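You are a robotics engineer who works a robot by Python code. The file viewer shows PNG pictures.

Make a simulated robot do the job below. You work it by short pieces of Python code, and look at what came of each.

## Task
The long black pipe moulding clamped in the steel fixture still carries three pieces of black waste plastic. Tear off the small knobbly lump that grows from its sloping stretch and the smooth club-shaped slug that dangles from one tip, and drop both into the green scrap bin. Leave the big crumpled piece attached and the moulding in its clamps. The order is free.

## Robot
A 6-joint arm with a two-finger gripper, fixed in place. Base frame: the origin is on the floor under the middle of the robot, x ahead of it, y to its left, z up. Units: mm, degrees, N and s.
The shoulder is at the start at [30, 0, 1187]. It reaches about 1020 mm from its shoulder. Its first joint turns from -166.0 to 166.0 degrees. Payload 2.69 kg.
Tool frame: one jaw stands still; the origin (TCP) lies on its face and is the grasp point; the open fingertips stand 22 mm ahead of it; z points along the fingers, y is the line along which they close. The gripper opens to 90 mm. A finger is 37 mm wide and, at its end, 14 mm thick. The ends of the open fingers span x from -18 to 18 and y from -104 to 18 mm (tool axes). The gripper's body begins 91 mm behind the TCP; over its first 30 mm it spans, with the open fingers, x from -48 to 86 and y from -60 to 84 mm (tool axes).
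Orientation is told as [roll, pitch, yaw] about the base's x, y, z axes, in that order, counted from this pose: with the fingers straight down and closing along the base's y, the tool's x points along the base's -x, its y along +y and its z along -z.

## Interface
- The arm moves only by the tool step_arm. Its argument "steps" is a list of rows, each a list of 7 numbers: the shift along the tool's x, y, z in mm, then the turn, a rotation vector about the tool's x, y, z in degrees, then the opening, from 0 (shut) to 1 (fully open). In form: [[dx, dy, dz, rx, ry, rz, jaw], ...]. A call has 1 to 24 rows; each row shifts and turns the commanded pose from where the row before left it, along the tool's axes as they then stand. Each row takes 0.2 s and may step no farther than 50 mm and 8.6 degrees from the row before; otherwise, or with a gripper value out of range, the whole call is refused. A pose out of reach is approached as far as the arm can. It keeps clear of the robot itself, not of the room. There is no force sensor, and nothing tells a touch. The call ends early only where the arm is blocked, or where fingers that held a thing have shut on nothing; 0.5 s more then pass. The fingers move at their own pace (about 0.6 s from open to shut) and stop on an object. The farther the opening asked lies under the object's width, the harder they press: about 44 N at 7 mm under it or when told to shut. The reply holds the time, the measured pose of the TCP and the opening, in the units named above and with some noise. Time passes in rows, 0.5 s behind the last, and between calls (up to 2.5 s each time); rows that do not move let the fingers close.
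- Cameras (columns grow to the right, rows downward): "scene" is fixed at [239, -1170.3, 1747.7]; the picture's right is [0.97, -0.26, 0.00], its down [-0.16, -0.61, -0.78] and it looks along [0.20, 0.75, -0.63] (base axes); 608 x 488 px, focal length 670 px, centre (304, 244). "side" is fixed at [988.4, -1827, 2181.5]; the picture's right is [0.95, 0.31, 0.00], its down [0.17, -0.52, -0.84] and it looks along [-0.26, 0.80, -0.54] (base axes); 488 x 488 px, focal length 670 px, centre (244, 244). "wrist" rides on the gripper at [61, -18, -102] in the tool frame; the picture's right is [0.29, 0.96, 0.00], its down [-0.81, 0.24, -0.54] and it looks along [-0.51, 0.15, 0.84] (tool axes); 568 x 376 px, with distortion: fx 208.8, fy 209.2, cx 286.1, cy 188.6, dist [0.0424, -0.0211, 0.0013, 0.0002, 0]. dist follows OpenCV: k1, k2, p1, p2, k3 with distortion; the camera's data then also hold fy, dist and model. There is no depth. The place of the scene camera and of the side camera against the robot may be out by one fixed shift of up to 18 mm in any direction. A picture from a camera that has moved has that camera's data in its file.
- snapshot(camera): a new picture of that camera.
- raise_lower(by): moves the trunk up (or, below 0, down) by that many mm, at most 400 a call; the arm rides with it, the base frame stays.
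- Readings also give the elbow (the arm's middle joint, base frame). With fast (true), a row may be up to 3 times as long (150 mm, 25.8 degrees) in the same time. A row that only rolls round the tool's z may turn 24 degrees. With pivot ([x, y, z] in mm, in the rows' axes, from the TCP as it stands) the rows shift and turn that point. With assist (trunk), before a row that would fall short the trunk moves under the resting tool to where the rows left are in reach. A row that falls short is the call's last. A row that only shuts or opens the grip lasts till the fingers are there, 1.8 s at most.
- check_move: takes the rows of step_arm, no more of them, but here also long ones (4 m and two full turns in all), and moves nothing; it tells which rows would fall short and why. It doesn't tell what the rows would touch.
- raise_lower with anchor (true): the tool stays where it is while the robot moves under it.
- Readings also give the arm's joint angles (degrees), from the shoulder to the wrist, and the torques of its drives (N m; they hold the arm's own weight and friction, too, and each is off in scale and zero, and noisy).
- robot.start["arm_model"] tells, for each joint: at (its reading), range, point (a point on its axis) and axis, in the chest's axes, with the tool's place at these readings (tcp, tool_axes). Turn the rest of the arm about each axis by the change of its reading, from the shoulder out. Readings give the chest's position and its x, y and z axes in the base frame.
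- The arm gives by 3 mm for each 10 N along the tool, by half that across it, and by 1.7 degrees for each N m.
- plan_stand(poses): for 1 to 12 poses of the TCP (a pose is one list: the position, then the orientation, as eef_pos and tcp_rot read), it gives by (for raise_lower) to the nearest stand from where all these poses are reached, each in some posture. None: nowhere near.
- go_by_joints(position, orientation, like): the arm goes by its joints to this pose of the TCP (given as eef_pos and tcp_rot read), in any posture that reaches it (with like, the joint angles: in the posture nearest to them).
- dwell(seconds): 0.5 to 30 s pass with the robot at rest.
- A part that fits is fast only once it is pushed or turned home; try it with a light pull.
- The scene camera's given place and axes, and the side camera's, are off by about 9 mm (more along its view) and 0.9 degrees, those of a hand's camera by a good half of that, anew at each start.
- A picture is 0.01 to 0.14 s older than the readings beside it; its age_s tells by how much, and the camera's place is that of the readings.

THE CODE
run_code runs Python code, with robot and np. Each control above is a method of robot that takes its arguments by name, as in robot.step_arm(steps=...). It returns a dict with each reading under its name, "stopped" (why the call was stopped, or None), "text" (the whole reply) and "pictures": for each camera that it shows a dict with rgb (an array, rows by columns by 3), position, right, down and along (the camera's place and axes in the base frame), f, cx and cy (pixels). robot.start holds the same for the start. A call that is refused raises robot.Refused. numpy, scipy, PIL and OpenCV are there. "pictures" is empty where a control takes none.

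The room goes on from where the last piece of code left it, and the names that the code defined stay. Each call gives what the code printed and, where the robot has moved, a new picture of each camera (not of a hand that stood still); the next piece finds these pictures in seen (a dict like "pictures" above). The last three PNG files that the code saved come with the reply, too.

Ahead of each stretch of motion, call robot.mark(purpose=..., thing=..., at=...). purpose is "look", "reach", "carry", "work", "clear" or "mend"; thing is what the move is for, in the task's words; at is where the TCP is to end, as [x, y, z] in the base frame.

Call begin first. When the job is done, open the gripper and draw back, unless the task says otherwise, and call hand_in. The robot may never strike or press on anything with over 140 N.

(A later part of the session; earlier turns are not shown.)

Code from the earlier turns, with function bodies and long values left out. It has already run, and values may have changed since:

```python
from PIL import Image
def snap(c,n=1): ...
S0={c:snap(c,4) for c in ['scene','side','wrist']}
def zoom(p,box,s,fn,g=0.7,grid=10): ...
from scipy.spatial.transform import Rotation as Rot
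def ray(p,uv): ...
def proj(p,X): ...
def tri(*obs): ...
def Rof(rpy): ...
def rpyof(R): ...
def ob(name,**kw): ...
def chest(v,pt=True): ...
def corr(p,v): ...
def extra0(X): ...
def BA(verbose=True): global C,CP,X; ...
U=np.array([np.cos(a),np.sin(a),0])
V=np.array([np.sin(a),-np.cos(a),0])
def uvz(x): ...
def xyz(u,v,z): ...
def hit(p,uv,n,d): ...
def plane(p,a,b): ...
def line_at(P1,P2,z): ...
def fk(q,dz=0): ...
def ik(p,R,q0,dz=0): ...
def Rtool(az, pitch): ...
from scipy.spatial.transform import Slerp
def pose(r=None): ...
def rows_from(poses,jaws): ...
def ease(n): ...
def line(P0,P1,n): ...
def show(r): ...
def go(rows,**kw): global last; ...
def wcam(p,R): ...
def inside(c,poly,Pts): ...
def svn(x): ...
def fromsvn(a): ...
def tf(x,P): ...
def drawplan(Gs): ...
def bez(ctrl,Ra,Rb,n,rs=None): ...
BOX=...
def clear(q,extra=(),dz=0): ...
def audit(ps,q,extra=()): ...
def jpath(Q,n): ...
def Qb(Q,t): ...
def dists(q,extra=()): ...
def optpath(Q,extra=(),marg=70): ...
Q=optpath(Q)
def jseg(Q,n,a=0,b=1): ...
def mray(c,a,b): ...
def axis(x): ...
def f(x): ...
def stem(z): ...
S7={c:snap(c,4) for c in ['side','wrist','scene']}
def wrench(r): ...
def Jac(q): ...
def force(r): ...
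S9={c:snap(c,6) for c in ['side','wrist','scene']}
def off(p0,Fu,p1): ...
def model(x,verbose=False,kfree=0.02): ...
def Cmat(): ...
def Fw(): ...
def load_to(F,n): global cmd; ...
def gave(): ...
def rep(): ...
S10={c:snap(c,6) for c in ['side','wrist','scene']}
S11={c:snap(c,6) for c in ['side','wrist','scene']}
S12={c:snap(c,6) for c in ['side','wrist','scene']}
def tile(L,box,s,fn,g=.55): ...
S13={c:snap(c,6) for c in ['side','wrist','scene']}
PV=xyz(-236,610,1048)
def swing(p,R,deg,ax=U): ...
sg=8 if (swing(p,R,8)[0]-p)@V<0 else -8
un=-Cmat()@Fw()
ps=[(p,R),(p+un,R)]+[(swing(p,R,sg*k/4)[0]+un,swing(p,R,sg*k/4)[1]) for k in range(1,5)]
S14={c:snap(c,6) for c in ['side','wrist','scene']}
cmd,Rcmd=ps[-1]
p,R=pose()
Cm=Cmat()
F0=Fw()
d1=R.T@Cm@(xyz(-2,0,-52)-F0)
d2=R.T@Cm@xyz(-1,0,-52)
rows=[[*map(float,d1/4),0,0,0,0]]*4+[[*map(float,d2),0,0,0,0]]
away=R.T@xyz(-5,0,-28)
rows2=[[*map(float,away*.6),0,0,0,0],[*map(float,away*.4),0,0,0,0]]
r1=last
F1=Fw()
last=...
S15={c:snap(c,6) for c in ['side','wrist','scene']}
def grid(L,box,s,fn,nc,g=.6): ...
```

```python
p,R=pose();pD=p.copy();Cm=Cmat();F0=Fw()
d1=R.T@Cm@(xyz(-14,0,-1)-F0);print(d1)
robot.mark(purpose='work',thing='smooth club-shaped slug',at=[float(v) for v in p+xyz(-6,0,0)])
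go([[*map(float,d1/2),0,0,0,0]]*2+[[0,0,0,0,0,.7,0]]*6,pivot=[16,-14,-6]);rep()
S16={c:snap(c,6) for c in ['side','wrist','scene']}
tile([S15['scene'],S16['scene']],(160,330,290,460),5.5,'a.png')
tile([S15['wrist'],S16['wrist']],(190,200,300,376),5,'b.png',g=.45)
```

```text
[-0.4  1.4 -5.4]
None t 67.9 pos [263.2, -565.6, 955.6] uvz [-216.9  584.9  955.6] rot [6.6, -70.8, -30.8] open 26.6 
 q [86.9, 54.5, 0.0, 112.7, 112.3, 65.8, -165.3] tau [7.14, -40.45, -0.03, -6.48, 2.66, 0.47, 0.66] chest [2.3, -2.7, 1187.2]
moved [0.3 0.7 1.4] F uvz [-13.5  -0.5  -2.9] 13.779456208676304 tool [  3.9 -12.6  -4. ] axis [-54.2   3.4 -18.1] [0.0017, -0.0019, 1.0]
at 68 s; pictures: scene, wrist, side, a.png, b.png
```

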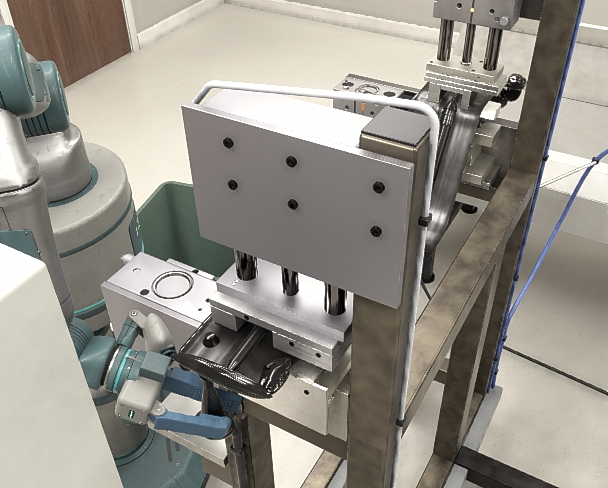

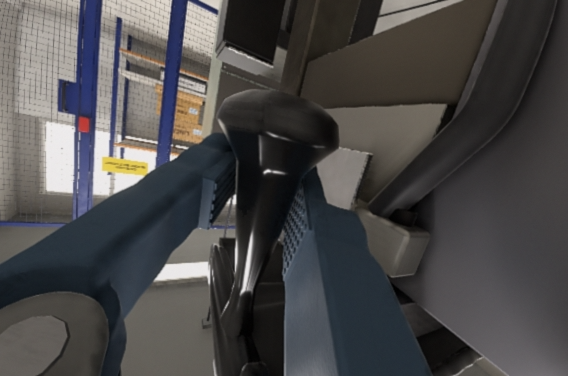

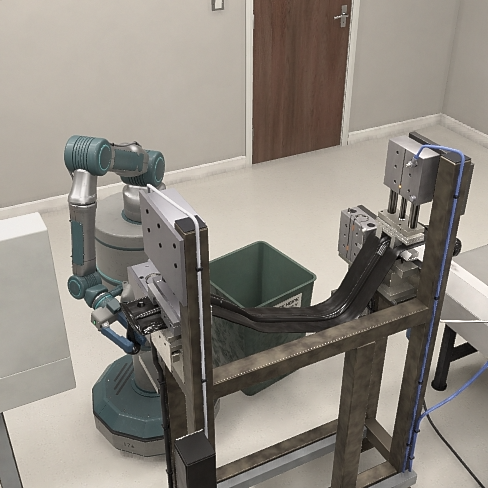

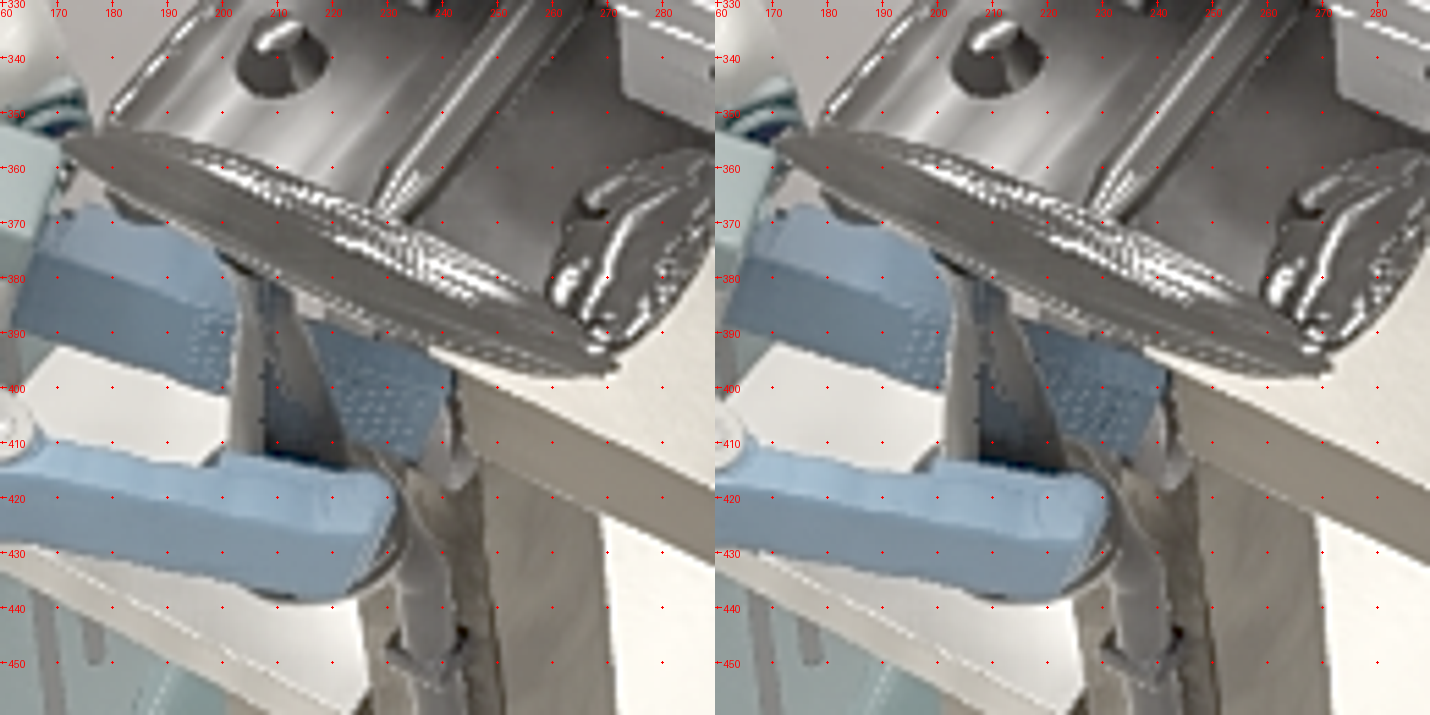

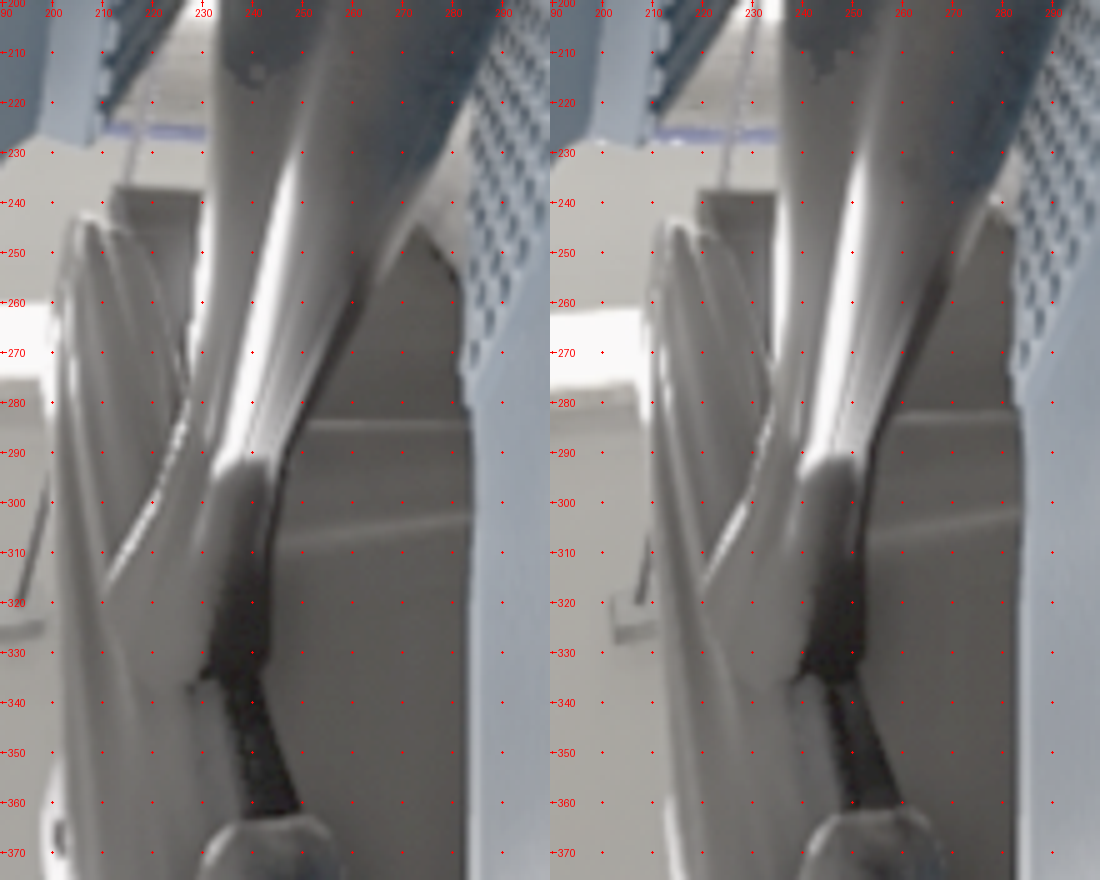

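```python
p,R=pose();pD=p.copy();Cm=Cmat();F0=Fw()
d0=R.T@Cm@(-F0);d1=R.T@Cm@xyz(-14,0,54);print(d0,d1)
robot.mark(purpose='work',thing='smooth club-shaped slug',at=[float(v) for v in p+R@d1])
go([[*map(float,d0),0,0,-1,.35],[0,0,0,0,0,0,.35],[0,0,0,0,0,0,0]]+[[*map(float,d1/5),0,0,0,0]]*5);rep()
S17={c:snap(c,6) for c in ['side','wrist','scene']}
tile([S16['scene'],S17['scene']],(160,330,290,460),5.5,'a.png')
tile([S16['wrist'],S17['wrist']],(190,60,350,376),3.5,'b.png',g=.45)
```

```text
[-0.8  5.1  1.7] [-18.2  -7.9  -7.7]
None t 71.2 pos [257.8, -571.7, 975.1] uvz [-225.   585.4  975.1] rot [8.4, -70.3, -32.1] open 26.6 
 q [87.5, 51.8, 0.0, 112.8, 109.9, 64.6, -161.8] tau [-0.49, -40.5, -0.33, -6.14, 0.27, 1.6, 0.12] chest [1.3, -3.2, 1187.0]
moved [-8.1  0.5 19.5] F uvz [-1.   1.1  1. ] 1.795513196395376 tool [-1.2 -1.3  0.3] axis [-54.1   4.1 -18.5] [0.0007, -0.0031, 1.0]
at 71 s; pictures: scene, wrist, side, a.png, b.png
```

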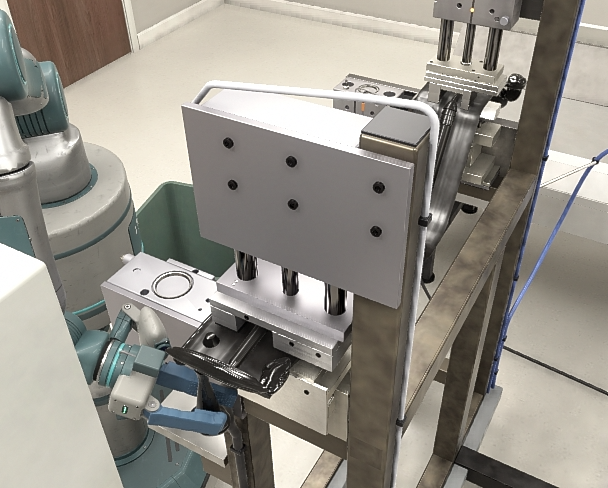

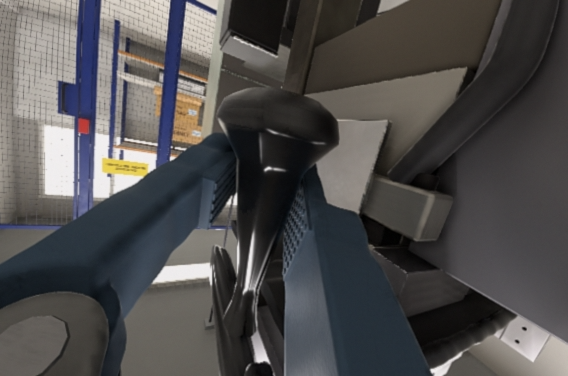

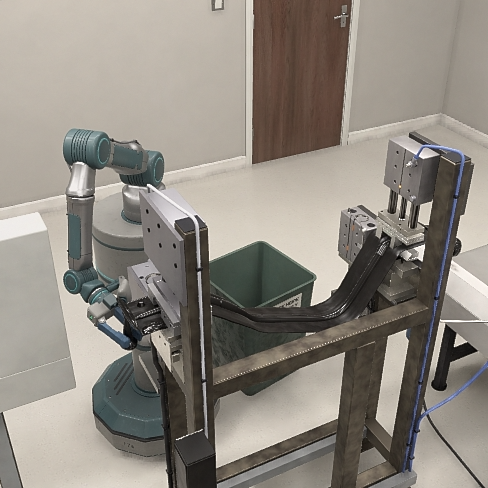

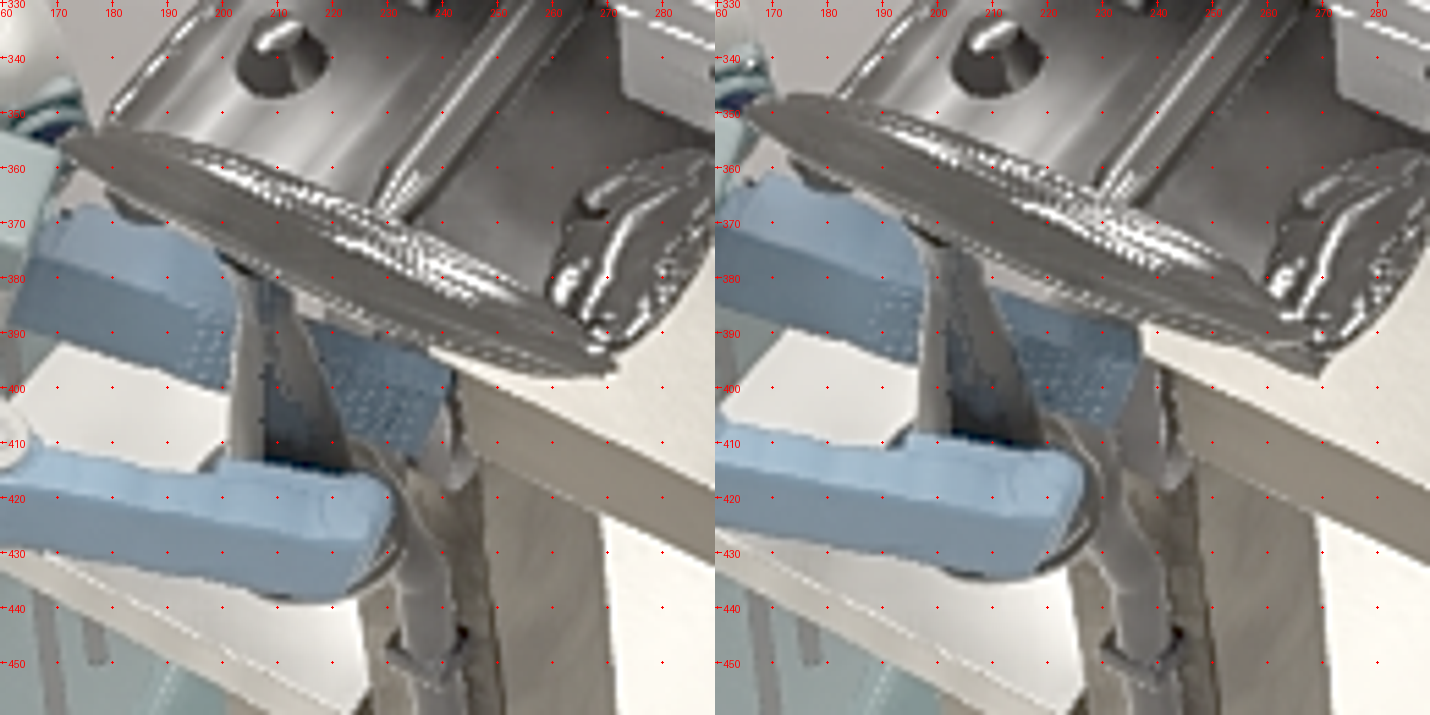

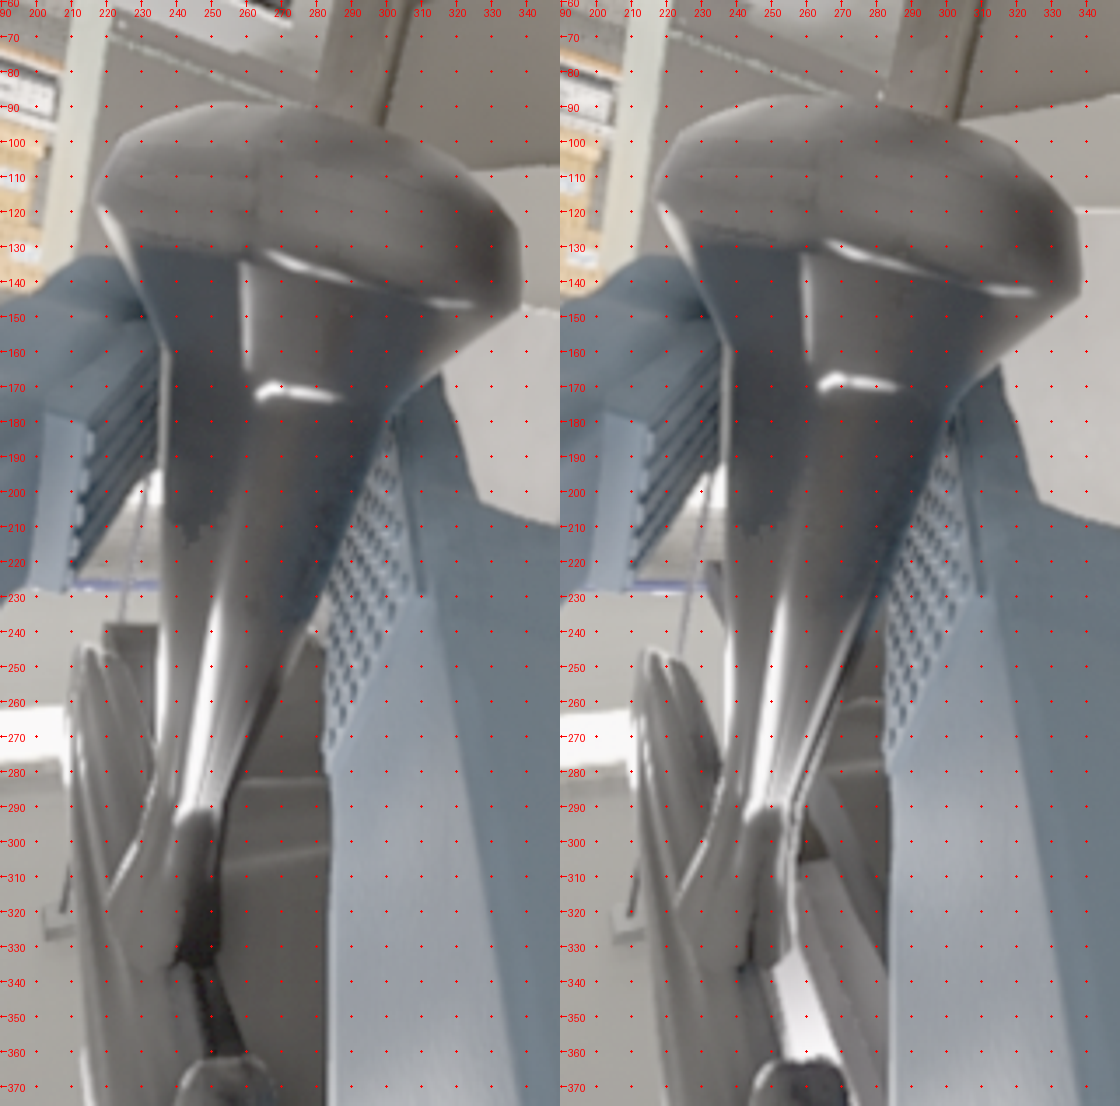

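```python
p,R=pose()
EXS=[tuple(R.T@(xyz(*t)+xyz(-8,.5,19.5)-p)) for t in [(-246,525,1045),(-238,690,1058),(-252,610,1065),(-230,610,1065),(-236,610,905),(-236,555,905)]];print(np.array(EXS))
BOX['tip']=((-230,526,1030),(-160,695,1068))
BL=np.array([b[0] for b in BOX.values()],float);BH=np.array([b[1] for b in BOX.values()],float)
qn,_=ik(p,R,last['joint angles'])
p1=p+xyz(-28,-75,22);q1,_=ik(p1,R,qn)
BIN2=np.array([272.,418,690]);qb,_=ik(BIN2,Rtool(60,96),[-59,73,0,88,0,20,0]);print(q1,qb)
q2,_=ik(p1+xyz(-15,-200,110),R,q1)
Q2=optpath([q1,q2,[120,-10,0,150,45,68,-115],Q[2],Q[1],qb],EXS,marg=65);print(Q2)
audit(jseg(Q2,38),q1,EXS)
```

```text
[[ -62.3   -1.7  -92.3]
 [-129.4  -51.4   50.8]
 [-108.7  -36.1  -26.5]
 [-110.3  -15.5  -18.9]
 [  40.8  -29.    32.4]
 [  58.9   -9.8  -15.9]]
[  96.5   47.6    0.   118.7  101.5   67.2 -162.7] [-60.   70.3   0.   98.3  -0.   17.4  -0. ]
[[  96.5   47.6    0.   118.7  101.5   67.2 -162.7]
 [ 129.3   37.9    0.   134.2   37.7   96.1 -169.7]
 [ 103.7  -15.3    0.   113.5   33.4   70.4 -126.9]
 [  21.8   10.1    0.   156.7   49.8   63.7  -81.6]
 [ -35.5   49.4    0.   128.4    8.1   31.3  -38.9]
 [ -60.    70.3    0.    98.3   -0.    17.4   -0. ]]
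[-253.   510.4  997.1] [  96.5   47.6    0.   118.7  101.5   67.2 -162.7] 0.0 ((23, 'tip', 0), 399)
[-251.2  498.6 1001.1] [  97.8   47.2    0.   119.3   98.9   68.3 -163. ] 0.0 ((20, 'tip', 0), 391)
[-246.6  474.2 1011.4] [ 100.5   46.     0.   120.5   93.3   70.7 -163.3] 0.0 ((35, 'tip', 0), 376)
[-239.1  443.6 1028.4] [ 103.7   43.9    0.   121.9   86.    73.5 -163.2] 0.0 ((66, 'tip', 2), 358)
[-229.6  415.4 1047.6] [ 106.2   41.2    0.   123.2   78.8   75.8 -162.4] 0.0 ((59, 'nearclamp', 21), 345)
[-217.7  390.3 1068. ] [ 107.8   37.8    0.   124.2   71.8   77.7 -160.8] 0.0 ((47, 'nearclamp', 21), 335)
[-202.7  369.7 1087.6] [ 108.2   34.     0.   125.    65.3   78.8 -158.1] 0.0 ((49, 'nearclamp', 21), 322)
[-184.5  355.5 1104.4] [ 107.2   29.9    0.   125.8   59.5   79.3 -154.4] 0.0 ((60, 'nearclamp', 21), 308)
[-163.5  347.5 1117.2] [ 104.8   26.1    0.   126.5   54.8   79.  -150. ] 0.0 ((65, 'nearcyl', 24), 297)
[-139.7  344.5 1125.8] [ 101.2   22.7    0.   127.2   50.9   78.2 -145. ] 0.0 ((66, 'nearclamp', 21), 288)
[-113.4  344.6 1130.6] [  96.7   19.9    0.   127.9   47.9   77.  -139.8] 0.0 ((65, 'nearclamp', 21), 281)
[ -84.8  346.  1131.9] [  91.5   17.7    0.   128.6   45.4   75.6 -134.3] 0.0 ((72, 'nearclamp', 21), 276)
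[ -54.6  347.3 1130.1] [  85.7   16.2    0.   129.4   43.3   73.9 -128.8] 0.0 ((70, 'nearcyl', 24), 272)
[ -23.4  347.4 1125.7] [  79.7   15.2    0.   130.1   41.6   72.  -123.3] 0.0 ((66, 'nearcyl', 24), 269)
[   8.2  345.6 1119.1] [  73.4   14.7    0.   130.8   40.1   70.1 -117.8] 0.0 ((67, 'nearcyl', 5), 268)
[  39.6  341.4 1110.6] [  66.9   14.7    0.   131.4   38.7   68.2 -112.4] 0.0 ((71, 'nearcyl', 5), 268)
[  70.4  334.7 1100.5] [  60.4   15.1    0.   131.9   37.4   66.1 -107.1] 0.0 ((64, 'nearclamp', 44), 270)
[ 100.2  325.5 1089. ] [  53.8   15.9    0.   132.3   36.1   64.1 -101.9] 0.0 ((60, 'nearclamp', 44), 272)
[ 128.6  313.9 1076.2] [ 47.1  17.    0.  132.6  34.8  61.9 -96.7] 0.0 ((74, 'nearclamp', 44), 275)
[ 155.5  300.1 1062.3] [ 40.4  18.4   0.  132.8  33.5  59.8 -91.5] 0.0 ((96, 'nearclamp', 42), 279)
[ 180.7  284.5 1047.3] [ 33.7  20.1   0.  132.8  32.1  57.5 -86.3] 0.0 ((122, 'nearclamp', 42), 284)
[ 204.   267.3 1031.3] [ 27.   22.1   0.  132.7  30.6  55.3 -81.1] 0.0 ((144, 'nearcyl', 16), 289)
[ 225.6  249.  1014.2] [ 20.3  24.3   0.  132.4  29.   52.9 -75.9] 0.0 ((159, 'low3', 13), 295)
[245.7 229.8 996.1] [ 13.6  26.8   0.  131.8  27.3  50.5 -70.7] 0.0 ((173, 'low3', 13), 299)
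[264.4 210.  977. ] [  6.9  29.5   0.  131.1  25.5  48.1 -65.5] 0.0 ((194, 'low3', 42), 300)
[282.1 189.9 956.7] [  0.2  32.5   0.  130.   23.6  45.6 -60.2] 0.0 ((218, 'farshelf', 21), 302)
[299.2 169.5 935.4] [ -6.3  35.6   0.  128.7  21.6  43.  -54.9] 0.0 ((202, 'farshelf', 21), 305)
[316.  148.9 913.2] [-12.7  38.8   0.  127.1  19.5  40.4 -49.6] 0.0 ((191, 'farshelf', 21), 310)
[332.8 127.9 890.1] [-18.9  42.2   0.  125.3  17.2  37.8 -44.4] 0.0 ((184, 'farcyl', 44), 317)
[349.8 106.4 866.5] [-24.8  45.5   0.  123.1  15.   35.3 -39.2] 0.0 ((178, 'farcyl', 44), 325)
[367.   84.3 842.6] [-30.4  48.9   0.  120.7  12.8  32.7 -34.1] 0.0 ((174, 'farcyl', 42), 333)
[384.3  61.4 818.8] [-35.6  52.2   0.  118.1  10.5  30.3 -29.1] 0.0 ((179, 'farcyl', 42), 342)
[401.7  37.5 795.4] [-40.4  55.5   0.  115.3   8.4  27.9 -24.2] 0.0 ((194, 'farcyl', 42), 352)
[419.   12.6 772.5] [-44.9  58.6   0.  112.3   6.4  25.6 -19.4] 0.0 ((210, 'farshelf', 1), 363)
[436.2 -13.3 750.5] [-49.1  61.7   0.  109.2   4.5  23.4 -14.7] 0.0 ((226, 'farshelf', 1), 375)
[453.2 -40.4 729.5] [-52.9  64.6   0.  105.8   2.8  21.3 -10. ] 0.0 ((248, 'farshelf', 5), 388)
[470.  -68.5 709.9] [-56.4  67.4   0.  102.4   1.3  19.4  -5.3] 0.0 ((260, 'nearcyl', 27), 403)
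[482.6 -90.3 696.1] [-58.9  69.4   0.   99.6   0.4  18.   -1.7] 0.0 ((260, 'nearcyl', 27), 415)
[ 488.4 -100.7  690. ] [-60.   70.3   0.   98.3  -0.   17.4  -0. ] 0.0 ((260, 'nearcyl', 27), 421)
max step 38.24454113806261 6.291502284869888
at 71 s; pictures: none, as the robot has not moved
```

```python
tt=np.linspace(0,1,25)[:-1]
dense=[(a,R) for a in Qb([p,p+xyz(-30,-12,6),p1],tt)]+[fk(q)[:2] for q in Qb(Q2,np.linspace(0,1,200))]
dl=np.array([np.linalg.norm([np.linalg.norm(y[0]-x[0])/50,np.degrees(Rot.from_matrix(x[1].T@y[1]).magnitude())/8.6],4) for x,y in zip(dense[:-1],dense[1:])]);dl[:24]*=np.linspace(1.8,1.1,24)
Ld=np.r_[0,np.cumsum(dl)];Ld/=Ld[-1];sld=Slerp(Ld,Rot.from_matrix([d[1] for d in dense]));Pd=np.array([d[0] for d in dense])
def dseg(n,a,b): return [(np.array([np.interp(s,Ld,Pd[:,k]) for k in range(3)]),sld(min(s,1)).as_matrix()) for s in a+(b-a)*ease(n)]
ps=dseg(23,0,.5);audit(ps,qn,EXS);rows=rows_from(ps,[0]*23)
t=robot.check_move(steps=rows)['text'];print(t)
if t.startswith('every'):
    robot.mark(purpose='carry',thing='smooth club-shaped slug',at=[float(v) for v in BIN2]);go(rows)
```

```text
[-225.   585.4  975.1] [  87.4   52.2    0.   112.2  109.7   64.4 -161.3] 0.0 ((18, 'tip', 23), 448)
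[-231.1  582.2  976.5] [  88.2   52.1    0.   111.9  108.7   64.5 -160.9] 0.0 ((23, 'tip', 23), 448)
[-242.   570.8  980.5] [  90.1   51.5    0.   112.2  106.8   64.9 -160.4] 0.0 ((21, 'tip', 3), 443)
[-250.4  548.6  987. ] [  92.7   50.2    0.   114.1  104.4   65.8 -160.9] 0.0 ((17, 'tip', 3), 429)
[-253.1  520.8  994.4] [  95.5   48.3    0.   117.4  102.3   66.8 -162.2] 0.0 ((25, 'tip', 0), 407)
[-249.7  489.8 1004.5] [  98.8   46.8    0.   119.7   96.9   69.2 -163.1] 0.0 ((23, 'tip', 0), 385)
[-243.5  460.3 1018.6] [ 102.    45.2    0.   121.2   90.1   72.  -163.4] 0.0 ((49, 'tip', 0), 367)
[-235.8  432.7 1035.4] [ 104.7   43.     0.   122.4   83.3   74.4 -163. ] 0.0 ((66, 'tip', 2), 353)
[-226.3  407.4 1053.8] [ 106.8   40.3    0.   123.5   76.7   76.4 -162. ] 0.0 ((54, 'nearclamp', 21), 341)
[-214.5  385.  1072.7] [ 108.    37.     0.   124.4   70.2   78.  -160.2] 0.0 ((46, 'nearclamp', 21), 333)
[-200.   367.  1090.5] [ 108.2   33.3    0.   125.2   64.3   78.9 -157.5] 0.0 ((51, 'nearclamp', 21), 320)
[-182.8  354.5 1105.7] [ 107.1   29.5    0.   125.9   59.    79.3 -154. ] 0.0 ((61, 'nearclamp', 21), 307)
[-163.   347.4 1117.4] [ 104.8   26.     0.   126.5   54.7   79.  -149.9] 0.0 ((65, 'nearcyl', 24), 297)
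[-141.   344.6 1125.5] [ 101.5   22.9    0.   127.2   51.1   78.3 -145.3] 0.0 ((66, 'nearclamp', 21), 289)
[-116.7  344.4 1130.2] [  97.3   20.2    0.   127.8   48.2   77.2 -140.4] 0.0 ((65, 'nearclamp', 21), 282)
[ -90.5  345.7 1131.9] [  92.5   18.1    0.   128.5   45.8   75.9 -135.4] 0.0 ((69, 'nearclamp', 21), 277)
[ -62.7  347.  1130.8] [  87.3   16.5    0.   129.2   43.8   74.3 -130.2] 0.0 ((71, 'nearcyl', 24), 273)
[ -33.9  347.5 1127.4] [  81.7   15.5    0.   129.9   42.1   72.7 -125.1] 0.0 ((67, 'nearcyl', 24), 270)
[  -4.7  346.6 1122. ] [  75.9   14.8    0.   130.5   40.7   70.9 -120. ] 0.0 ((67, 'nearcyl', 24), 269)
[  24.7  343.7 1114.9] [  70.    14.7    0.   131.1   39.3   69.1 -115. ] 0.0 ((67, 'nearcyl', 5), 268)
[  53.6  338.7 1106.2] [  64.    14.8    0.   131.6   38.1   67.2 -110. ] 0.0 ((70, 'nearclamp', 44), 269)
[  81.9  331.4 1096.3] [  57.9   15.3    0.   132.1   36.9   65.3 -105.1] 0.0 ((61, 'nearclamp', 44), 270)
[ 102.5  324.6 1088. ] [  53.3   15.9    0.   132.4   36.    63.9 -101.5] 0.0 ((60, 'nearclamp', 44), 272)
[ 111.8  321.  1084. ] [ 51.1  16.3   0.  132.5  35.6  63.2 -99.8] 0.0 ((63, 'nearclamp', 44), 273)
max step 33.28066646353948 5.846536110664041
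every row is in reach
None t 76.4 pos [308.3, -145.5, 1083.8] uvz [ 113.4  321.5 1083.8] rot [34.2, -23.1, 15.8] open 26.6 
 q [51.0, 16.0, 0.0, 132.7, 35.6, 63.2, -99.6] tau [0.79, -23.13, 0.17, -7.58, 0.48, 1.0, -0.01] chest [1.7, -1.7, 1186.5]
at 76 s; pictures: scene, wrist, side
```

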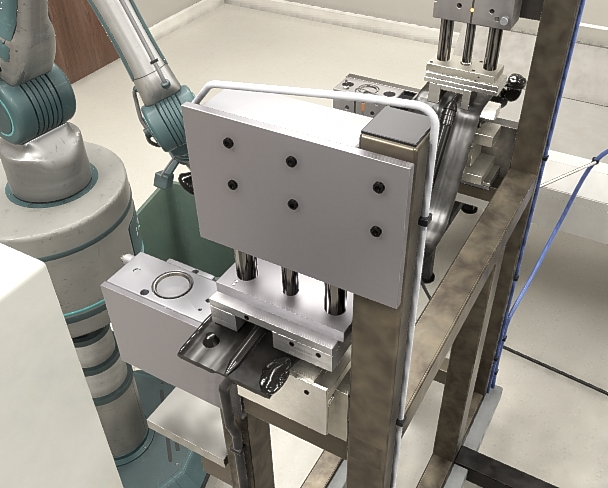

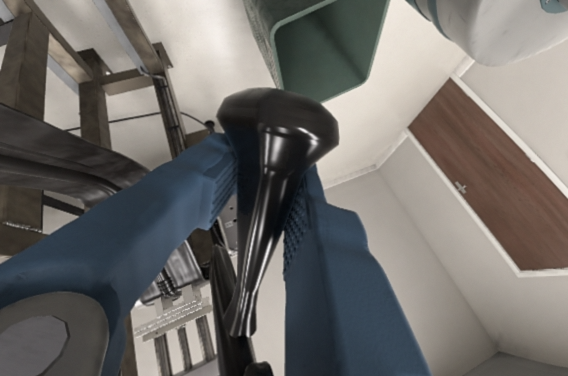

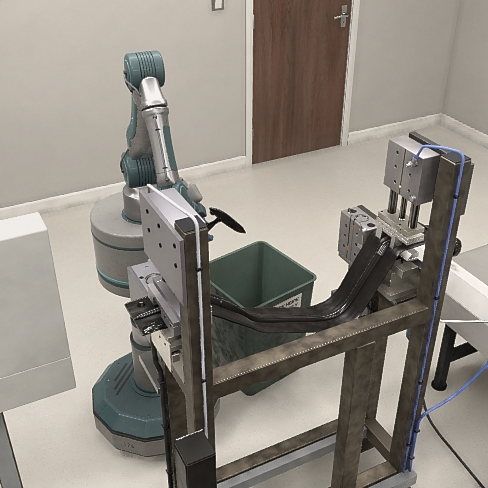

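```python
ps=dseg(20,.5,1); ps[0]=pose(); rows=rows_from(ps,[0]*20)
print(len(rows)); print(np.round(np.array(rows),1))
print(robot.check_move(steps=rows)['text'])
for p,R in ps[::2]: print(np.round(p,0), np.round(R[:,2],2))
from PIL import Image
for c in ['scene','side','wrist']:
    r=robot.snapshot(camera=c)
    Image.fromarray(r['pictures'][c]['rgb'].astype(np.uint8)).save(f'now_{c}.png')
print(r['text'])
```

```text
20
[[ -3.2   3.6  10.3  -0.5   1.9  -0.1   0. ]
 [ -9.5   7.7  24.1  -1.2   4.2   0.1   0. ]
 [-12.3  10.3  32.2  -1.1   5.8  -0.    0. ]
 [-12.6  10.1  32.   -0.5   5.9  -0.2   0. ]
 [-13.3  10.   31.7   0.3   5.9  -0.5   0. ]
 [-14.4   9.8  31.3   1.    5.8  -0.8   0. ]
 [-15.9   9.8  30.8   1.8   5.5  -1.    0. ]
 [-17.8  10.   30.1   2.5   5.1  -1.3   0. ]
 [-20.1  10.4  29.2   3.2   4.4  -1.5   0. ]
 [-22.5  11.1  28.1   3.7   3.7  -1.7   0. ]
 [-24.9  12.2  26.8   4.    2.8  -1.9   0. ]
 [-27.   13.6  25.3   4.1   1.8  -1.9   0. ]
 [-28.5  15.2  23.7   4.    0.8  -1.9   0. ]
 [-29.6  16.9  22.2   3.7  -0.1  -1.7   0. ]
 [-30.1  18.6  20.7   3.3  -0.9  -1.5   0. ]
 [-30.2  20.3  19.4   2.8  -1.6  -1.2   0. ]
 [-29.9  22.   18.1   2.2  -2.1  -0.8   0. ]
 [-29.4  23.7  17.    1.7  -2.6  -0.2   0. ]
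 [-21.5  18.9  12.1   0.9  -2.2   0.2   0. ]
 [ -9.8   9.1   5.5   0.3  -1.1   0.3   0. ]]
every row is in reach
[ 308. -146. 1084.] [ 0.2  0.6 -0.8]
[ 319. -112. 1068.] [ 0.1  0.6 -0.8]
[ 333.  -50. 1035.] [-0.1  0.6 -0.8]
[336.  11. 998.] [-0.3  0.5 -0.8]
[333.  69. 955.] [-0.4  0.3 -0.9]
[327. 127. 907.] [-0.5  0.1 -0.9]
[320. 185. 857.] [-0.4 -0.1 -0.9]
[311. 247. 805.] [-0.3 -0.1 -0.9]
[299. 312. 756.] [-0.2 -0.2 -1. ]
[283. 379. 712.] [-0.1 -0.1 -1. ]
[272. 418. 690.] [-0.1 -0.1 -1. ]
taken
at 76 s; pictures: scene, wrist, side, now_scene.png, now_side.png, now_wrist.png
```

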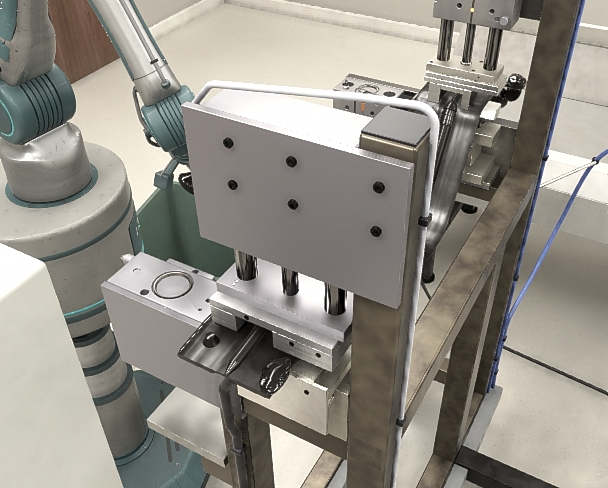

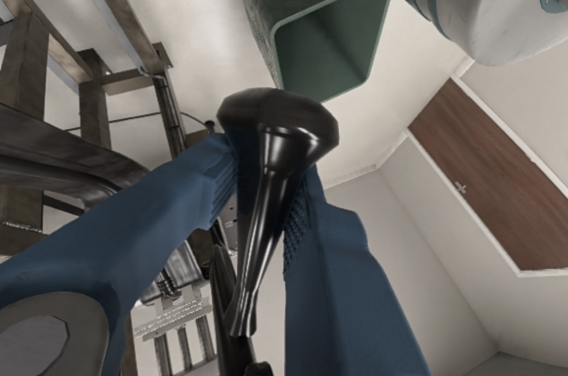

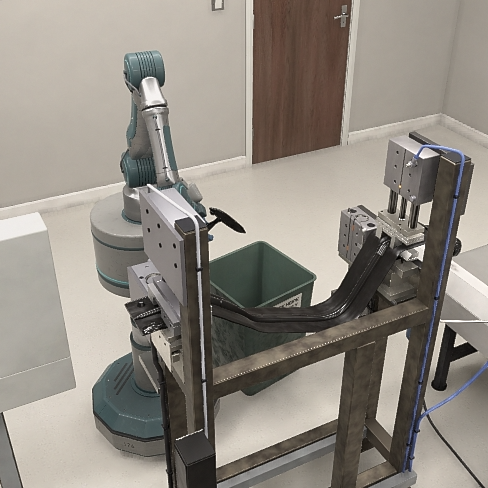

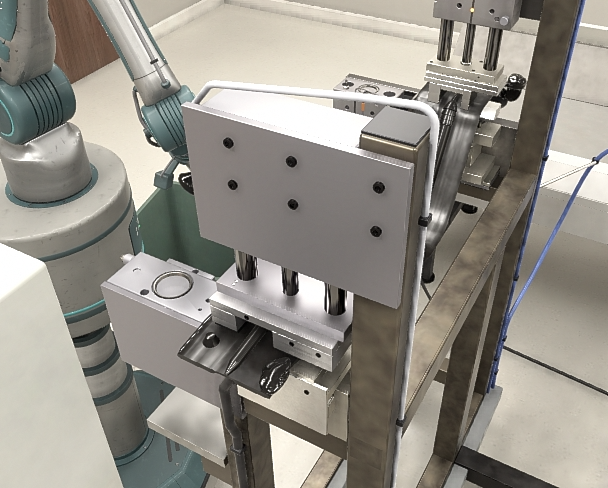

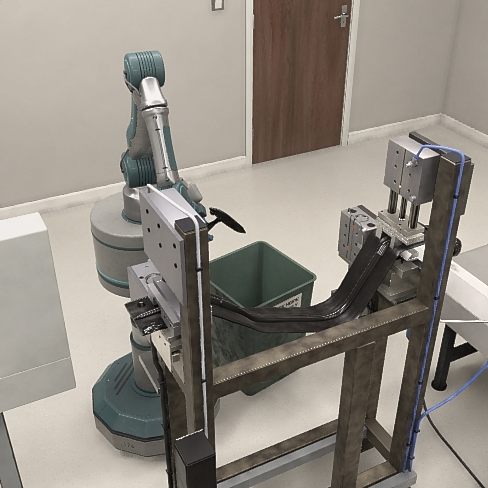

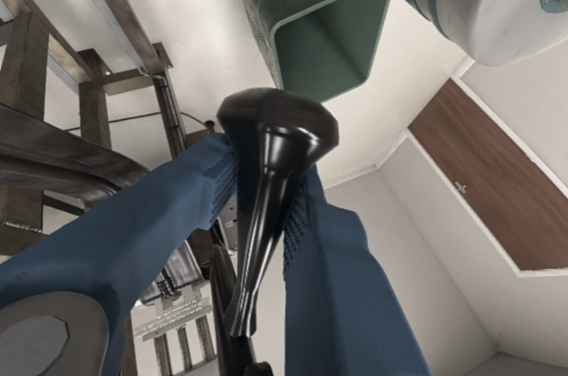

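```python
robot.mark(purpose='carry',thing='smooth club-shaped slug',at=[float(v) for v in BIN2])
go(rows)
```

```text
None t 81.4 pos [273.5, 415.2, 687.6] uvz [487.5 -97.6 687.6] rot [-0.3, 6.4, 59.8] open 26.6 
 q [-59.9, 70.2, 0.0, 98.9, -1.3, 17.0, 1.4] tau [0.88, -42.94, -0.08, -3.63, -0.17, 0.17, -0.02] chest [0.5, 3.4, 1187.0]
at 81 s; pictures: scene, wrist, side
```

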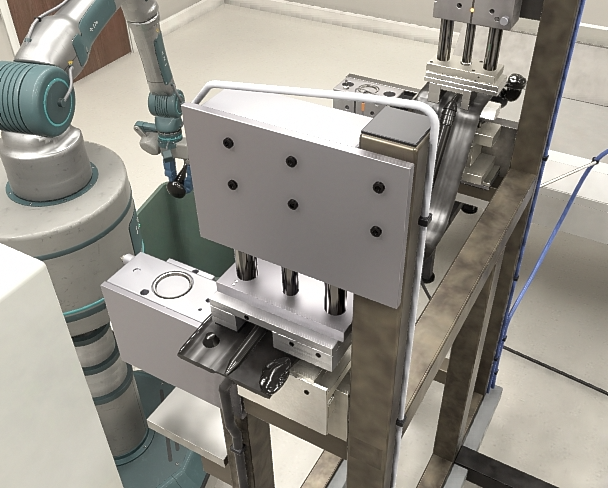

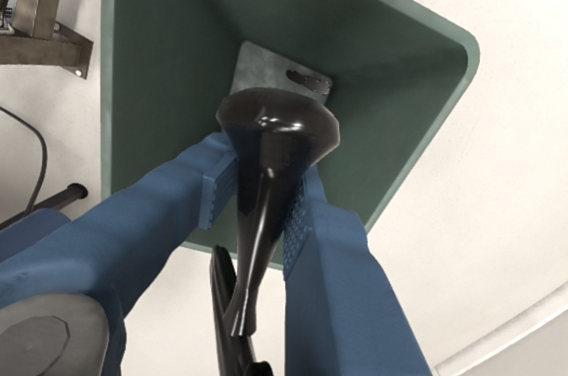

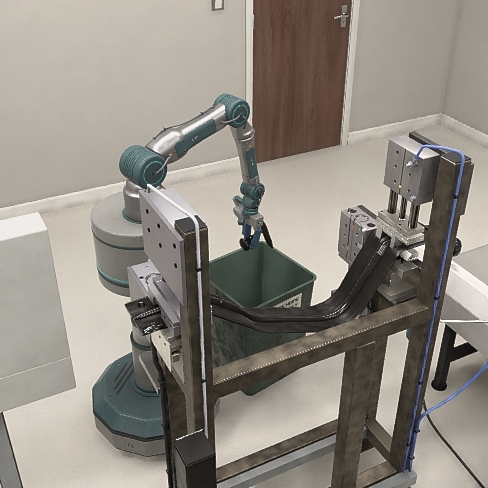

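```python
import cv2
w=seen['wrist']
K=np.array([[208.8,0,286.1],[0,209.2,188.6],[0,0,1]]);D=np.array([0.0424,-0.0211,0.0013,0.0002,0])
def wray(w,u,v):
    a=cv2.undistortPoints(np.array([[[u,v]]],float),K,D)[0,0]
    return np.array(w['right'])*a[0]+np.array(w['down'])*a[1]+np.array(w['along'])
for u,v in [(470,50),(415,165),(368,235),(282,266),(190,245),(106,190),(106,10),(400,5)]:
    d=wray(w,u,v);o=np.array(w['position']);print((u,v),np.round(o+d*(512-o[2])/d[2]))
Image.fromarray(seen['side']['rgb'].astype(np.uint8)).crop((190,170,330,330)).resize((840,960),Image.LANCZOS).save('z.png')
```

```text
(470, 50) [ 44. 382. 512.]
(415, 165) [101. 512. 512.]
(368, 235) [175. 623. 512.]
(282, 266) [335. 655. 512.]
(190, 245) [474. 567. 512.]
(106, 190) [546. 440. 512.]
(106, 10) [424. 255. 512.]
(400, 5) [123. 322. 512.]
at 81 s; pictures: z.png
```

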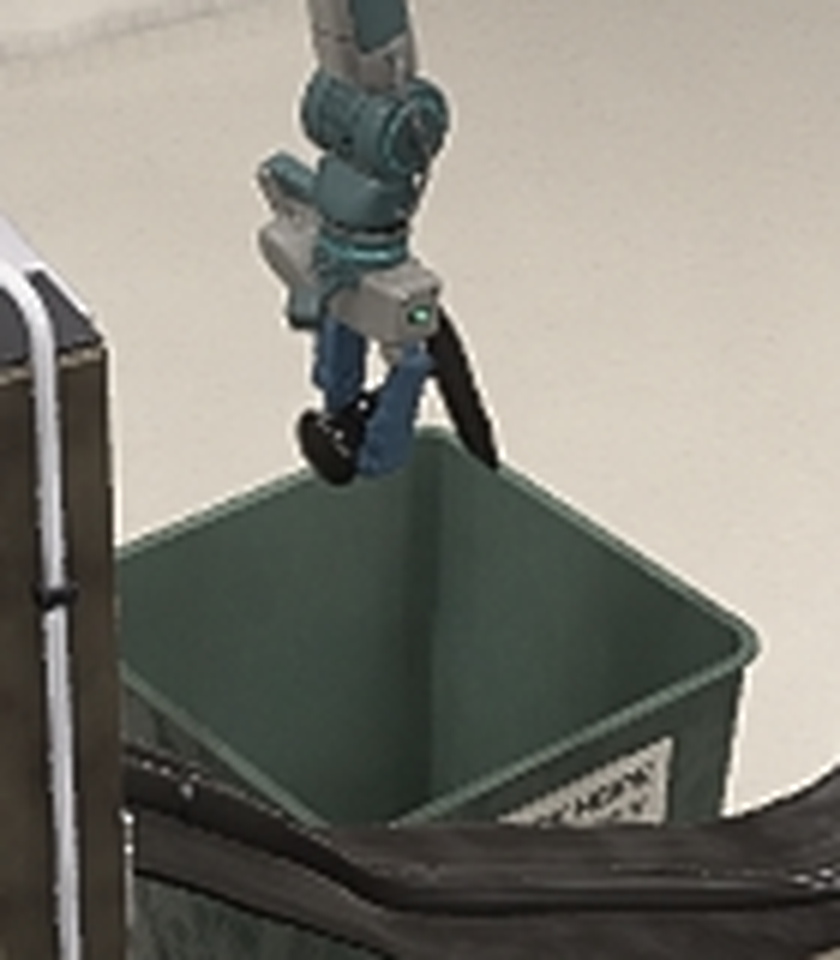

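```python
robot.mark(purpose='clear',thing='smooth club-shaped slug',at=[float(v) for v in BIN2])
go([[0,0,0,0,0,0,1]])
```

```text
None t 82.4 pos [273.6, 414.8, 688.1] uvz [487.3 -97.3 688.1] rot [-0.2, 6.2, 60.0] open 89.8 
 q [-59.8, 70.1, 0.0, 99.1, -0.9, 16.9, 0.6] tau [-0.05, -41.31, -0.07, -5.77, -0.11, 0.13, 0.05] chest [0.4, 3.4, 1187.0]
at 83 s; pictures: scene, wrist, side
```

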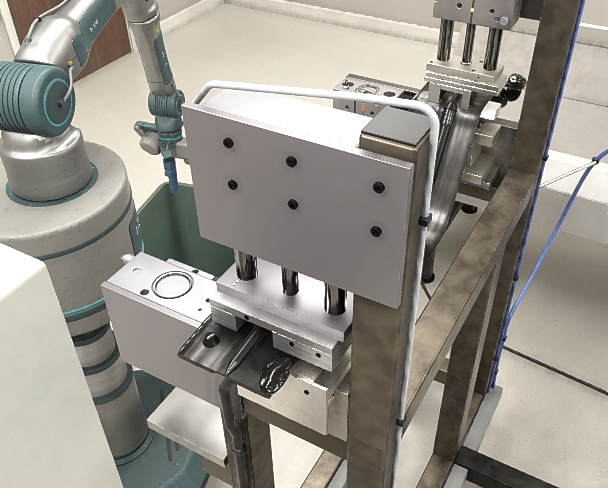

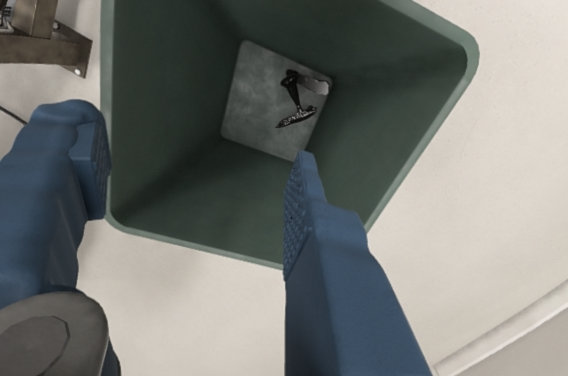

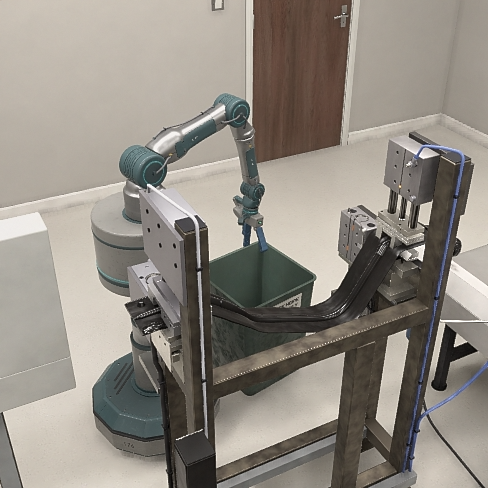

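```python
def av(c,n=6):
    return np.mean([robot.snapshot(camera=c)['pictures'][c]['rgb'].astype(float) for _ in range(n)],0)
a=av('wrist'); a=(255*(a/255)**0.65).astype(np.uint8)
Image.fromarray(a).crop((210,30,350,170)).resize((840,840),Image.LANCZOS).save('bin.png')
for c in ['scene','side']:
    s=S0[c]['rgb'] if isinstance(S0[c],dict) else S0[c]
    n=av(c)
    im=np.hstack([np.asarray(s,float),n]).clip(0,255).astype(np.uint8)
    I=Image.fromarray(im); I.resize((int(I.width*1.5),int(I.height*1.5)),Image.LANCZOS).save(f'cmp_{c}.png')
```

```text
at 83 s; pictures: bin.png, cmp_scene.png, cmp_side.png
```

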